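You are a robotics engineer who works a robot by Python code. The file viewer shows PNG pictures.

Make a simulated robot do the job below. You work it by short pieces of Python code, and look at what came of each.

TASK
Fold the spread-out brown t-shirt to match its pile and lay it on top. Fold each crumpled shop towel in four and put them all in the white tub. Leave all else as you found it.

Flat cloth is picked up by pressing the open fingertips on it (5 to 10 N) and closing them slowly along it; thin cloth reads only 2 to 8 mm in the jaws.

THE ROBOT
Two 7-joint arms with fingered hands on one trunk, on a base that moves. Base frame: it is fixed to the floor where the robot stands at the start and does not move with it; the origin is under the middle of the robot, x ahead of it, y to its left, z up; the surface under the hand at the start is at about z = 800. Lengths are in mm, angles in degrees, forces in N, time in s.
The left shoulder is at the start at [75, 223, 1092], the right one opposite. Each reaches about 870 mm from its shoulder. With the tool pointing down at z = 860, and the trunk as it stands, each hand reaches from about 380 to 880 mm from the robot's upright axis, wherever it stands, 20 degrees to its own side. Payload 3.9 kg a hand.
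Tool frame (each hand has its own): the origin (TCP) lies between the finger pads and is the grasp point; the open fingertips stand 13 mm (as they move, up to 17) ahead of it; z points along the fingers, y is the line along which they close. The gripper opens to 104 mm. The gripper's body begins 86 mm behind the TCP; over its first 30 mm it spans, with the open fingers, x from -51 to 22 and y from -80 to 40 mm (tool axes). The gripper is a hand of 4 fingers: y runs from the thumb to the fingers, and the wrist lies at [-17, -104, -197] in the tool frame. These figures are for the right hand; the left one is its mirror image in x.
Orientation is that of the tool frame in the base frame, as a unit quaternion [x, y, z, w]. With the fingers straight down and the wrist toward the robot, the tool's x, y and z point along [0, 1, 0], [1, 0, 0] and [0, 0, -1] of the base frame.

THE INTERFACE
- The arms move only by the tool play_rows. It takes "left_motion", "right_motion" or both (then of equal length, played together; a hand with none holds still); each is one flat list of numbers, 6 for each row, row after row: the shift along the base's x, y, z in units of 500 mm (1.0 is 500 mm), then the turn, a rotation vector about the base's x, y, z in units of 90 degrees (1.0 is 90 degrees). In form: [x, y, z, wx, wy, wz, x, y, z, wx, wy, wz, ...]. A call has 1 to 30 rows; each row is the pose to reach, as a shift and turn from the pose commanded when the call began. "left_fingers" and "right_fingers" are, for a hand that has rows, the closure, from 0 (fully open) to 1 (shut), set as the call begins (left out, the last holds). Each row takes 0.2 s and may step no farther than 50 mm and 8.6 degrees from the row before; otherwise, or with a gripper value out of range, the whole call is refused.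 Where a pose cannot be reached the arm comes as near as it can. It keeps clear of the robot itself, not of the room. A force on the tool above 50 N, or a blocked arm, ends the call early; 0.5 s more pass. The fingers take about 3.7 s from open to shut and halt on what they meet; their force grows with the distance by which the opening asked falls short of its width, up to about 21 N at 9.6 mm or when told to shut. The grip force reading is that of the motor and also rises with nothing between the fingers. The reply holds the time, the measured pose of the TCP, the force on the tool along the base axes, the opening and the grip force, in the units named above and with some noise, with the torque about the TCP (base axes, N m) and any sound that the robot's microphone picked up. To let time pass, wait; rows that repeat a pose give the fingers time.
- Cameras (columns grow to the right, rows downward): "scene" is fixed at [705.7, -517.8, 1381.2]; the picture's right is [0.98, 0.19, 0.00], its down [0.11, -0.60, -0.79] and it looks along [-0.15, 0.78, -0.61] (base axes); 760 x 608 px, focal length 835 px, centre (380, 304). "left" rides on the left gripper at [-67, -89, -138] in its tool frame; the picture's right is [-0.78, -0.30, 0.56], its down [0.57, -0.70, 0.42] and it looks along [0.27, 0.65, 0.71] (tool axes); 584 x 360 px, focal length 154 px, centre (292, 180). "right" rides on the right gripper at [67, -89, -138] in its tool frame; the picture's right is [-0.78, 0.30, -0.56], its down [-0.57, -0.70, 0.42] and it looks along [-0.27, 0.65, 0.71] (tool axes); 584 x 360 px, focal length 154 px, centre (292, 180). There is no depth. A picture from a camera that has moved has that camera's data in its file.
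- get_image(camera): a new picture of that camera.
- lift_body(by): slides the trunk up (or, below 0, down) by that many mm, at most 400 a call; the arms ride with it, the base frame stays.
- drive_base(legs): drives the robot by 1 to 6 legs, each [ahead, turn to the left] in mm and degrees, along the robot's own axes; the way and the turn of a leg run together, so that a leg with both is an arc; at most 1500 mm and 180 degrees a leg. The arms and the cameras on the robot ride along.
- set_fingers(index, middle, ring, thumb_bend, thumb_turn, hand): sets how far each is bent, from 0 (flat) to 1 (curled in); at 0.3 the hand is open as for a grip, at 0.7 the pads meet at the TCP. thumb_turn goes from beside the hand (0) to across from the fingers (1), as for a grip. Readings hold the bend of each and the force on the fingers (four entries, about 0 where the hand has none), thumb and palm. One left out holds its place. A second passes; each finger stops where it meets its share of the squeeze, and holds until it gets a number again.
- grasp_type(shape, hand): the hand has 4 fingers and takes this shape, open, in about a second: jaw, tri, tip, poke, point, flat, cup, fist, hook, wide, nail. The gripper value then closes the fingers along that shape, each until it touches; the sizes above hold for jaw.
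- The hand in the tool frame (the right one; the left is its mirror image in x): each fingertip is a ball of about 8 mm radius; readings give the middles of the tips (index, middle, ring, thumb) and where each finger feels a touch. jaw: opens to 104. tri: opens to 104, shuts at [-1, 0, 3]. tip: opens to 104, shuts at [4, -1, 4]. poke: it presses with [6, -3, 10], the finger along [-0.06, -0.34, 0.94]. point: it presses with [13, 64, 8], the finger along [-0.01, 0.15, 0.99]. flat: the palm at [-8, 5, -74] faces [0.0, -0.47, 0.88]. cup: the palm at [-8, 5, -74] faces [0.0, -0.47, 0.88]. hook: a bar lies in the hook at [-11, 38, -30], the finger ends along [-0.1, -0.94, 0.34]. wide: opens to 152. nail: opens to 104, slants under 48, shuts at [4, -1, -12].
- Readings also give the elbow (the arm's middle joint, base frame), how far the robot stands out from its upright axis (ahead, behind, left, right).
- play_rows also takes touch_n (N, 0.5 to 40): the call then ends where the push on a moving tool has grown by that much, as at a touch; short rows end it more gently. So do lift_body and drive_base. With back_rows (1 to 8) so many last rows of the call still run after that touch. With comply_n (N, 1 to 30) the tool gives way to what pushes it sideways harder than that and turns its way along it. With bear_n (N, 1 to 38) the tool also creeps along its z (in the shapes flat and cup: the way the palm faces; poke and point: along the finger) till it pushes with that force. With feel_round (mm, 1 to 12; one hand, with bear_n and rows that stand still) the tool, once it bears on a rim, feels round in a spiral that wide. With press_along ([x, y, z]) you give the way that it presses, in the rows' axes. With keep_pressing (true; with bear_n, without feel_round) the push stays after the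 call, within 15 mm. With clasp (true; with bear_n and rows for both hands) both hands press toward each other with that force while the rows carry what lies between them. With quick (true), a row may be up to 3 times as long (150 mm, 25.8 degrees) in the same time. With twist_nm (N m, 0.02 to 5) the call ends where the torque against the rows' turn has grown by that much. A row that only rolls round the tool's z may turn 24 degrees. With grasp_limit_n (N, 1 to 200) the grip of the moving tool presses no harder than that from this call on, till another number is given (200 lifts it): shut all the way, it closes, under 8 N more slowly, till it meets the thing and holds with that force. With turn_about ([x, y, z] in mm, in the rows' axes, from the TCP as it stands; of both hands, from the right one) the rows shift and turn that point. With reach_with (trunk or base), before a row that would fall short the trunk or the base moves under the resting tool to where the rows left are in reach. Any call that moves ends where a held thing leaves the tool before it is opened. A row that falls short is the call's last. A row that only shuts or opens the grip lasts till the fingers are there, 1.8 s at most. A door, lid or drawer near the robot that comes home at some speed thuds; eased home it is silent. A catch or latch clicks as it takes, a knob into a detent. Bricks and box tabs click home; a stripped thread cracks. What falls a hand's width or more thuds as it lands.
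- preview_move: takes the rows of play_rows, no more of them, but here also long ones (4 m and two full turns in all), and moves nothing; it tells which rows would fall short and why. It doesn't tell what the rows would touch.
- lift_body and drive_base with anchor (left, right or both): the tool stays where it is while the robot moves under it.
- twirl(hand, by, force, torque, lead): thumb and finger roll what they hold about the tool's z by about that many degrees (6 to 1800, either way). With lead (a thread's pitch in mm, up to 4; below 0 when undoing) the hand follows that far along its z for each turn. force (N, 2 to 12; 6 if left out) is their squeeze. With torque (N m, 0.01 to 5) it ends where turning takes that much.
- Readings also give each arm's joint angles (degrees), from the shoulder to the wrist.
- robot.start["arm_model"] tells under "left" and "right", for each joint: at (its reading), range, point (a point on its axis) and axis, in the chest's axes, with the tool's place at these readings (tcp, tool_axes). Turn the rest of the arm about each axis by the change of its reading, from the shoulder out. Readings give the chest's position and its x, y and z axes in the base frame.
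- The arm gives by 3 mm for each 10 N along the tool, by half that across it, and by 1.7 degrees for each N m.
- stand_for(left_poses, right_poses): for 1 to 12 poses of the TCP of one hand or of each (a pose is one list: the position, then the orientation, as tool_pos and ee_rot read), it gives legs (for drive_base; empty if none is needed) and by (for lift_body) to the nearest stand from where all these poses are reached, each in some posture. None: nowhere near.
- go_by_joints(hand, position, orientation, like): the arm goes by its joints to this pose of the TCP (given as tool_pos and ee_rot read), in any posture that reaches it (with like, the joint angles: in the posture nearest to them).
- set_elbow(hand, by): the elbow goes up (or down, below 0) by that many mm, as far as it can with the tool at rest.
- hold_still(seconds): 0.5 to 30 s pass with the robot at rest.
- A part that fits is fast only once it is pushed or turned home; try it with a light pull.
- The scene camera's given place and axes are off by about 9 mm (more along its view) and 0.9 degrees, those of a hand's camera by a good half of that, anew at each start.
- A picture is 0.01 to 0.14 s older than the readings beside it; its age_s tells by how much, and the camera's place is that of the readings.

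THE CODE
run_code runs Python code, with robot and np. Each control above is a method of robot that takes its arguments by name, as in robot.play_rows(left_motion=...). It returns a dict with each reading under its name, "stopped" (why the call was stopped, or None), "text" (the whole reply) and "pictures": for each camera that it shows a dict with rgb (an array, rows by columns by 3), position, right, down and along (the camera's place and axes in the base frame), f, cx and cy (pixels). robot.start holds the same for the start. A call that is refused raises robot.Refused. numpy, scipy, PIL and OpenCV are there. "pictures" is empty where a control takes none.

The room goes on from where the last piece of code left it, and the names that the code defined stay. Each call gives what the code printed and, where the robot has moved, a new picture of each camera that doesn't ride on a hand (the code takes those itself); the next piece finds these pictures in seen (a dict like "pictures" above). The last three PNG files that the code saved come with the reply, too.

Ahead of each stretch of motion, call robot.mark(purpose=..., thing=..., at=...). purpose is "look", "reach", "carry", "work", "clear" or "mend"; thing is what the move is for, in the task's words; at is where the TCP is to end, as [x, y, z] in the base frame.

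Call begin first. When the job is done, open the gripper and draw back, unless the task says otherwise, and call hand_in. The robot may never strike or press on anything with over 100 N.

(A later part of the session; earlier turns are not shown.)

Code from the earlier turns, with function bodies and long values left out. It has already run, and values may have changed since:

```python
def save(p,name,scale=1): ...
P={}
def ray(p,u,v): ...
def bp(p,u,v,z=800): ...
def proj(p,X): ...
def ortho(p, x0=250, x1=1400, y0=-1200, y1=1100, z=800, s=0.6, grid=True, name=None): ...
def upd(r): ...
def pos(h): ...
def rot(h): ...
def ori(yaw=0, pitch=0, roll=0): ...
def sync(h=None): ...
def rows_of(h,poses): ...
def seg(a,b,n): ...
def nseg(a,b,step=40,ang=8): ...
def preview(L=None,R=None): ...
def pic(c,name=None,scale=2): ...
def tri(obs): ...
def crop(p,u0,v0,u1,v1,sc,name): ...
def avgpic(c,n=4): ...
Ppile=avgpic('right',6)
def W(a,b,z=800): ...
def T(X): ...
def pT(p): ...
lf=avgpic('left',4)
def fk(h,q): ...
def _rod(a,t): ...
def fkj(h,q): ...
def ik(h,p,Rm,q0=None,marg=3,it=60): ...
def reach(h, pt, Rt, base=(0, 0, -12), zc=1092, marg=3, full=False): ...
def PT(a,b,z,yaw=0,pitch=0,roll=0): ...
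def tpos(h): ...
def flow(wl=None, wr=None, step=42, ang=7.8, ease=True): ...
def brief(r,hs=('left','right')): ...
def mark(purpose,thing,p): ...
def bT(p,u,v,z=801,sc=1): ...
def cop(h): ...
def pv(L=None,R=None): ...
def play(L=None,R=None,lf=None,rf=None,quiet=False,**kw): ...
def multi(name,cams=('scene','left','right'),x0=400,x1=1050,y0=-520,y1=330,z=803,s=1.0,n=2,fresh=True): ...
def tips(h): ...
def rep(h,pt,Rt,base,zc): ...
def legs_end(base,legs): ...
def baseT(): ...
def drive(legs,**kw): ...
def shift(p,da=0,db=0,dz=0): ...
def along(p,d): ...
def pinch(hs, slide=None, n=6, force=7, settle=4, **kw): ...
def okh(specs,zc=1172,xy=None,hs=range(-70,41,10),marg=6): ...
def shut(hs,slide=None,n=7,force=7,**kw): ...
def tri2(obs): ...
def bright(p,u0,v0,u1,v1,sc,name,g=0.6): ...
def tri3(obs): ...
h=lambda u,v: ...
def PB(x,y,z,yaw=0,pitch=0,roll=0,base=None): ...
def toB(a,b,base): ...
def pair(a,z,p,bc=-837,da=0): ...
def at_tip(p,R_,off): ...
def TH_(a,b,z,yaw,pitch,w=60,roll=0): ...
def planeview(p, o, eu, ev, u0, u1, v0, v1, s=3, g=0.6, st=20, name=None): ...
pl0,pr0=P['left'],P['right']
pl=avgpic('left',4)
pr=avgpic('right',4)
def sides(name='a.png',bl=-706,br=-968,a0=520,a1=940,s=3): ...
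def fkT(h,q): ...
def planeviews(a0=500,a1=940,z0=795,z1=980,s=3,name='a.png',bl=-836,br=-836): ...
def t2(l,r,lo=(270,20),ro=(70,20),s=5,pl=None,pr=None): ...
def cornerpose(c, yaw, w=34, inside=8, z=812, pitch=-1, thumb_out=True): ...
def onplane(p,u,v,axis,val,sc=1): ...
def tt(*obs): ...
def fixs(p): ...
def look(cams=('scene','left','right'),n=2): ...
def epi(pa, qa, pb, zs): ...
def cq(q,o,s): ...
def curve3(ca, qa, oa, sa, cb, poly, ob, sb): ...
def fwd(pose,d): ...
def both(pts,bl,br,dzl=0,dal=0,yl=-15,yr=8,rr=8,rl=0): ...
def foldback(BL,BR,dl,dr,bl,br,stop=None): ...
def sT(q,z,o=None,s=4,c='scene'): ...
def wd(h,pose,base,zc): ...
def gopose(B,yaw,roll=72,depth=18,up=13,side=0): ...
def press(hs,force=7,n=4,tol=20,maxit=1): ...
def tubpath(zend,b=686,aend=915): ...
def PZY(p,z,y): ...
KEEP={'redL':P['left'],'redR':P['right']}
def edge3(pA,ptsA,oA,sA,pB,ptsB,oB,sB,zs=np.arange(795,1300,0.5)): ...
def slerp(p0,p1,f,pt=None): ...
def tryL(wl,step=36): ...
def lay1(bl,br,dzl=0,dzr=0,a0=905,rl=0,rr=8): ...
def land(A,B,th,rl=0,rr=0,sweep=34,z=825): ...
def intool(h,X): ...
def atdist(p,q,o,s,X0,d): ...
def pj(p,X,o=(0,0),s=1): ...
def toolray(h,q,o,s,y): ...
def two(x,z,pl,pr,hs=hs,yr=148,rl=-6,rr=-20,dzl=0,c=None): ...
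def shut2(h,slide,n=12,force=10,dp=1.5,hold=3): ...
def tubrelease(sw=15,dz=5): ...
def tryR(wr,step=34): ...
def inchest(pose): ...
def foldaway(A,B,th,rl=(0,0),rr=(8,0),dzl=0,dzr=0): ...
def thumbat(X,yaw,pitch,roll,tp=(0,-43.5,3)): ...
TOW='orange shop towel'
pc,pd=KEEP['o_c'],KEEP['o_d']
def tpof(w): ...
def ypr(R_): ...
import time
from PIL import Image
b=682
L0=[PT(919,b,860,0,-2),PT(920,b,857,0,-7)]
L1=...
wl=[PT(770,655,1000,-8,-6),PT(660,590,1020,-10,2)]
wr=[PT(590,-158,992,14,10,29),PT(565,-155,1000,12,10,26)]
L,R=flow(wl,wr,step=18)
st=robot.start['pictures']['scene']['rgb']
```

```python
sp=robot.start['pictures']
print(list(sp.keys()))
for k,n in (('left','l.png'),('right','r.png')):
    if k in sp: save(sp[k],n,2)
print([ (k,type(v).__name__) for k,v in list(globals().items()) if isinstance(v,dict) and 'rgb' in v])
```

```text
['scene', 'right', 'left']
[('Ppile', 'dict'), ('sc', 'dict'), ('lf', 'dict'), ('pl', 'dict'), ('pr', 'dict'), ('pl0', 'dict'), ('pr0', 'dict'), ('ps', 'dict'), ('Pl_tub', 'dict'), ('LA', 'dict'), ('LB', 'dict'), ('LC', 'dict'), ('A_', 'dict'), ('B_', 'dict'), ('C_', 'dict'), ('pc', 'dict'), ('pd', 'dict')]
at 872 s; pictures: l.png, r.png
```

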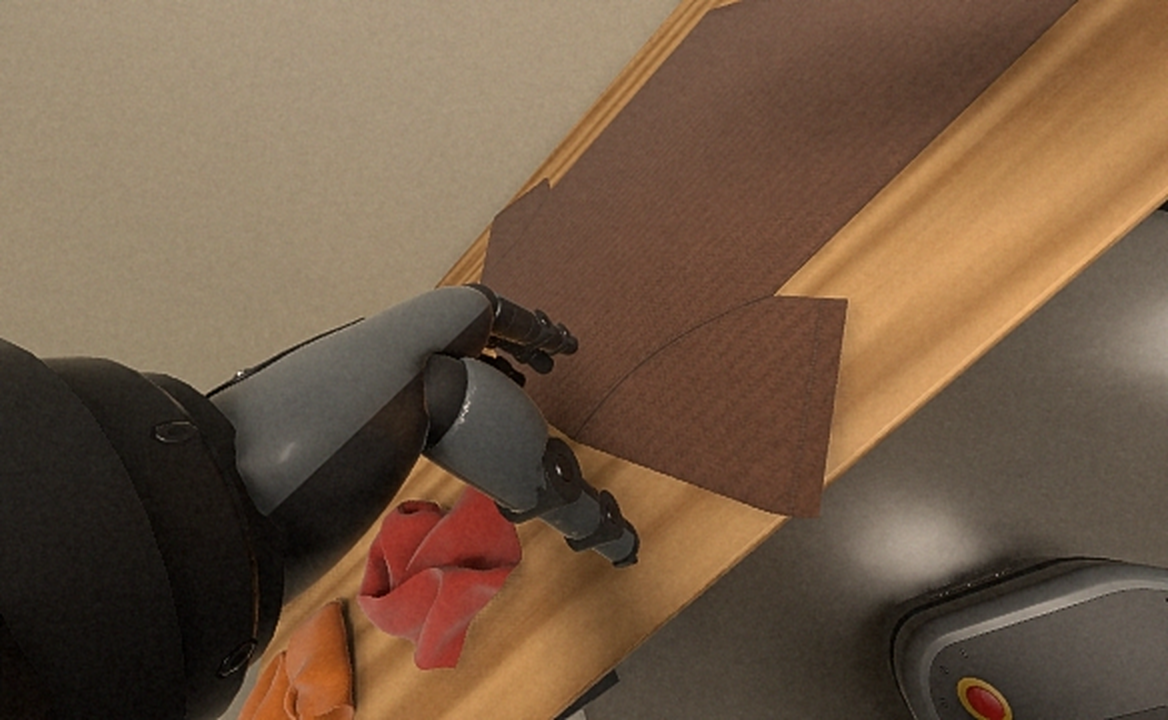

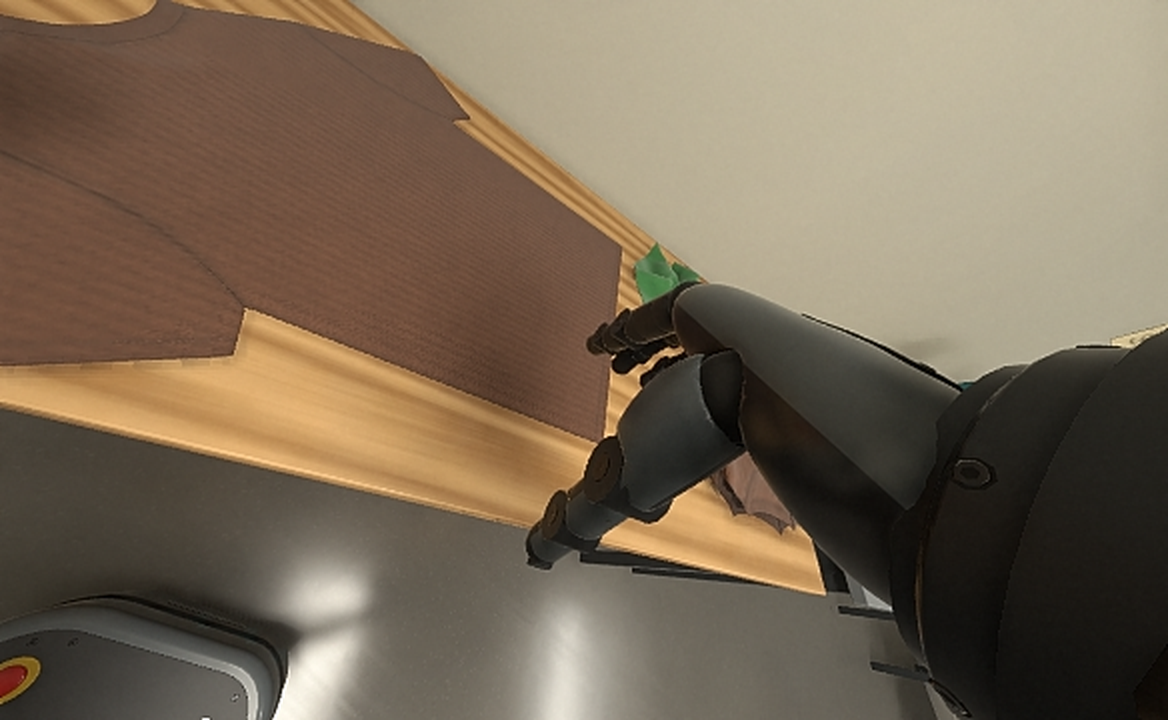

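```python
save(Ppile,'l.png',2)
ims=[v['rgb'].astype(np.uint8) for v in (pl,pr,pl0,pr0,lf,pc) if v['rgb'].shape[:2]==(360,584)]
while len(ims)<6: ims.append(np.zeros((360,584,3),np.uint8))
Image.fromarray(np.concatenate([np.concatenate(ims[:2],1),np.concatenate(ims[2:4],1),np.concatenate(ims[4:6],1)],0)).save('r.png')
```

```text
at 872 s; pictures: l.png, r.png
```

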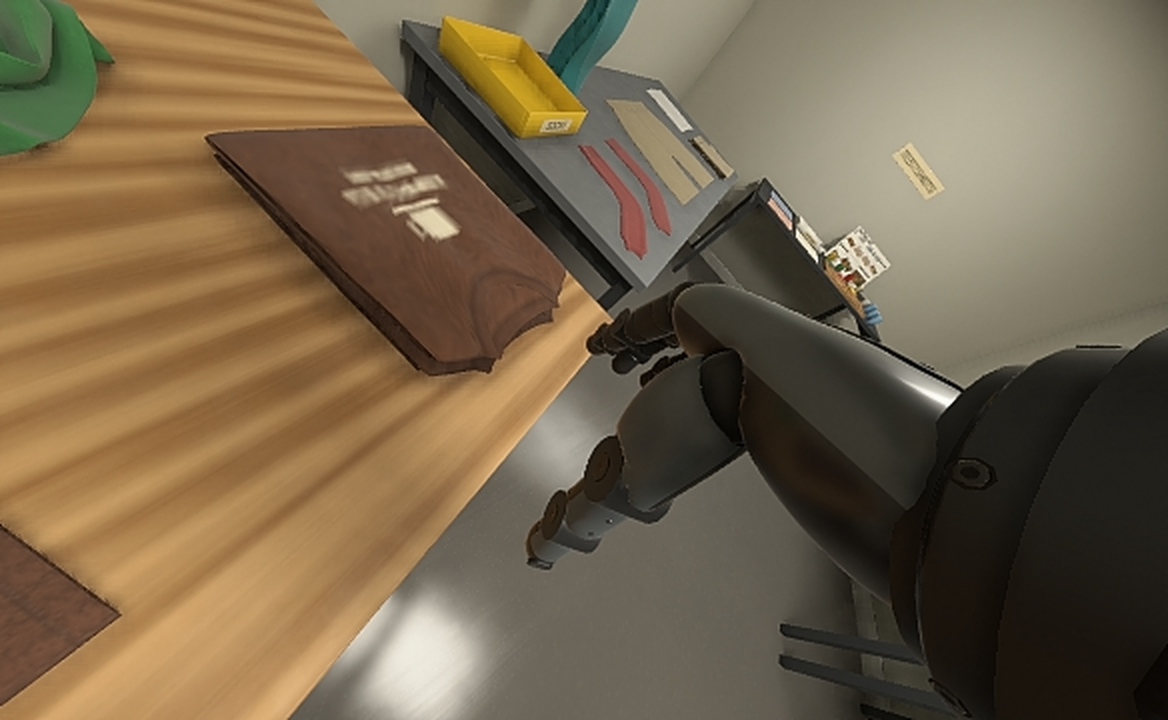

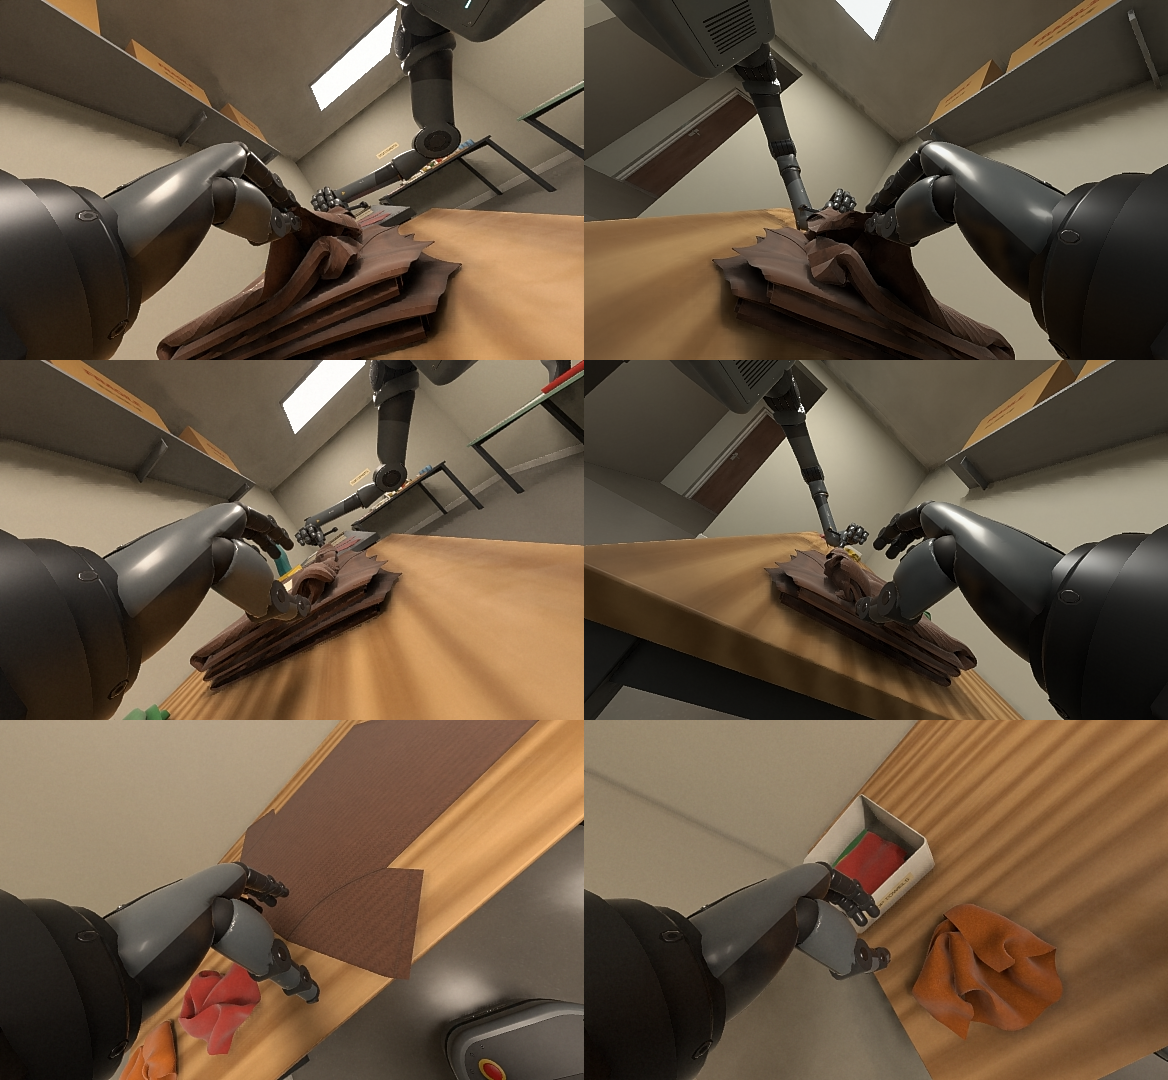

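Request:
hand_in()

```text
Handed in.
```

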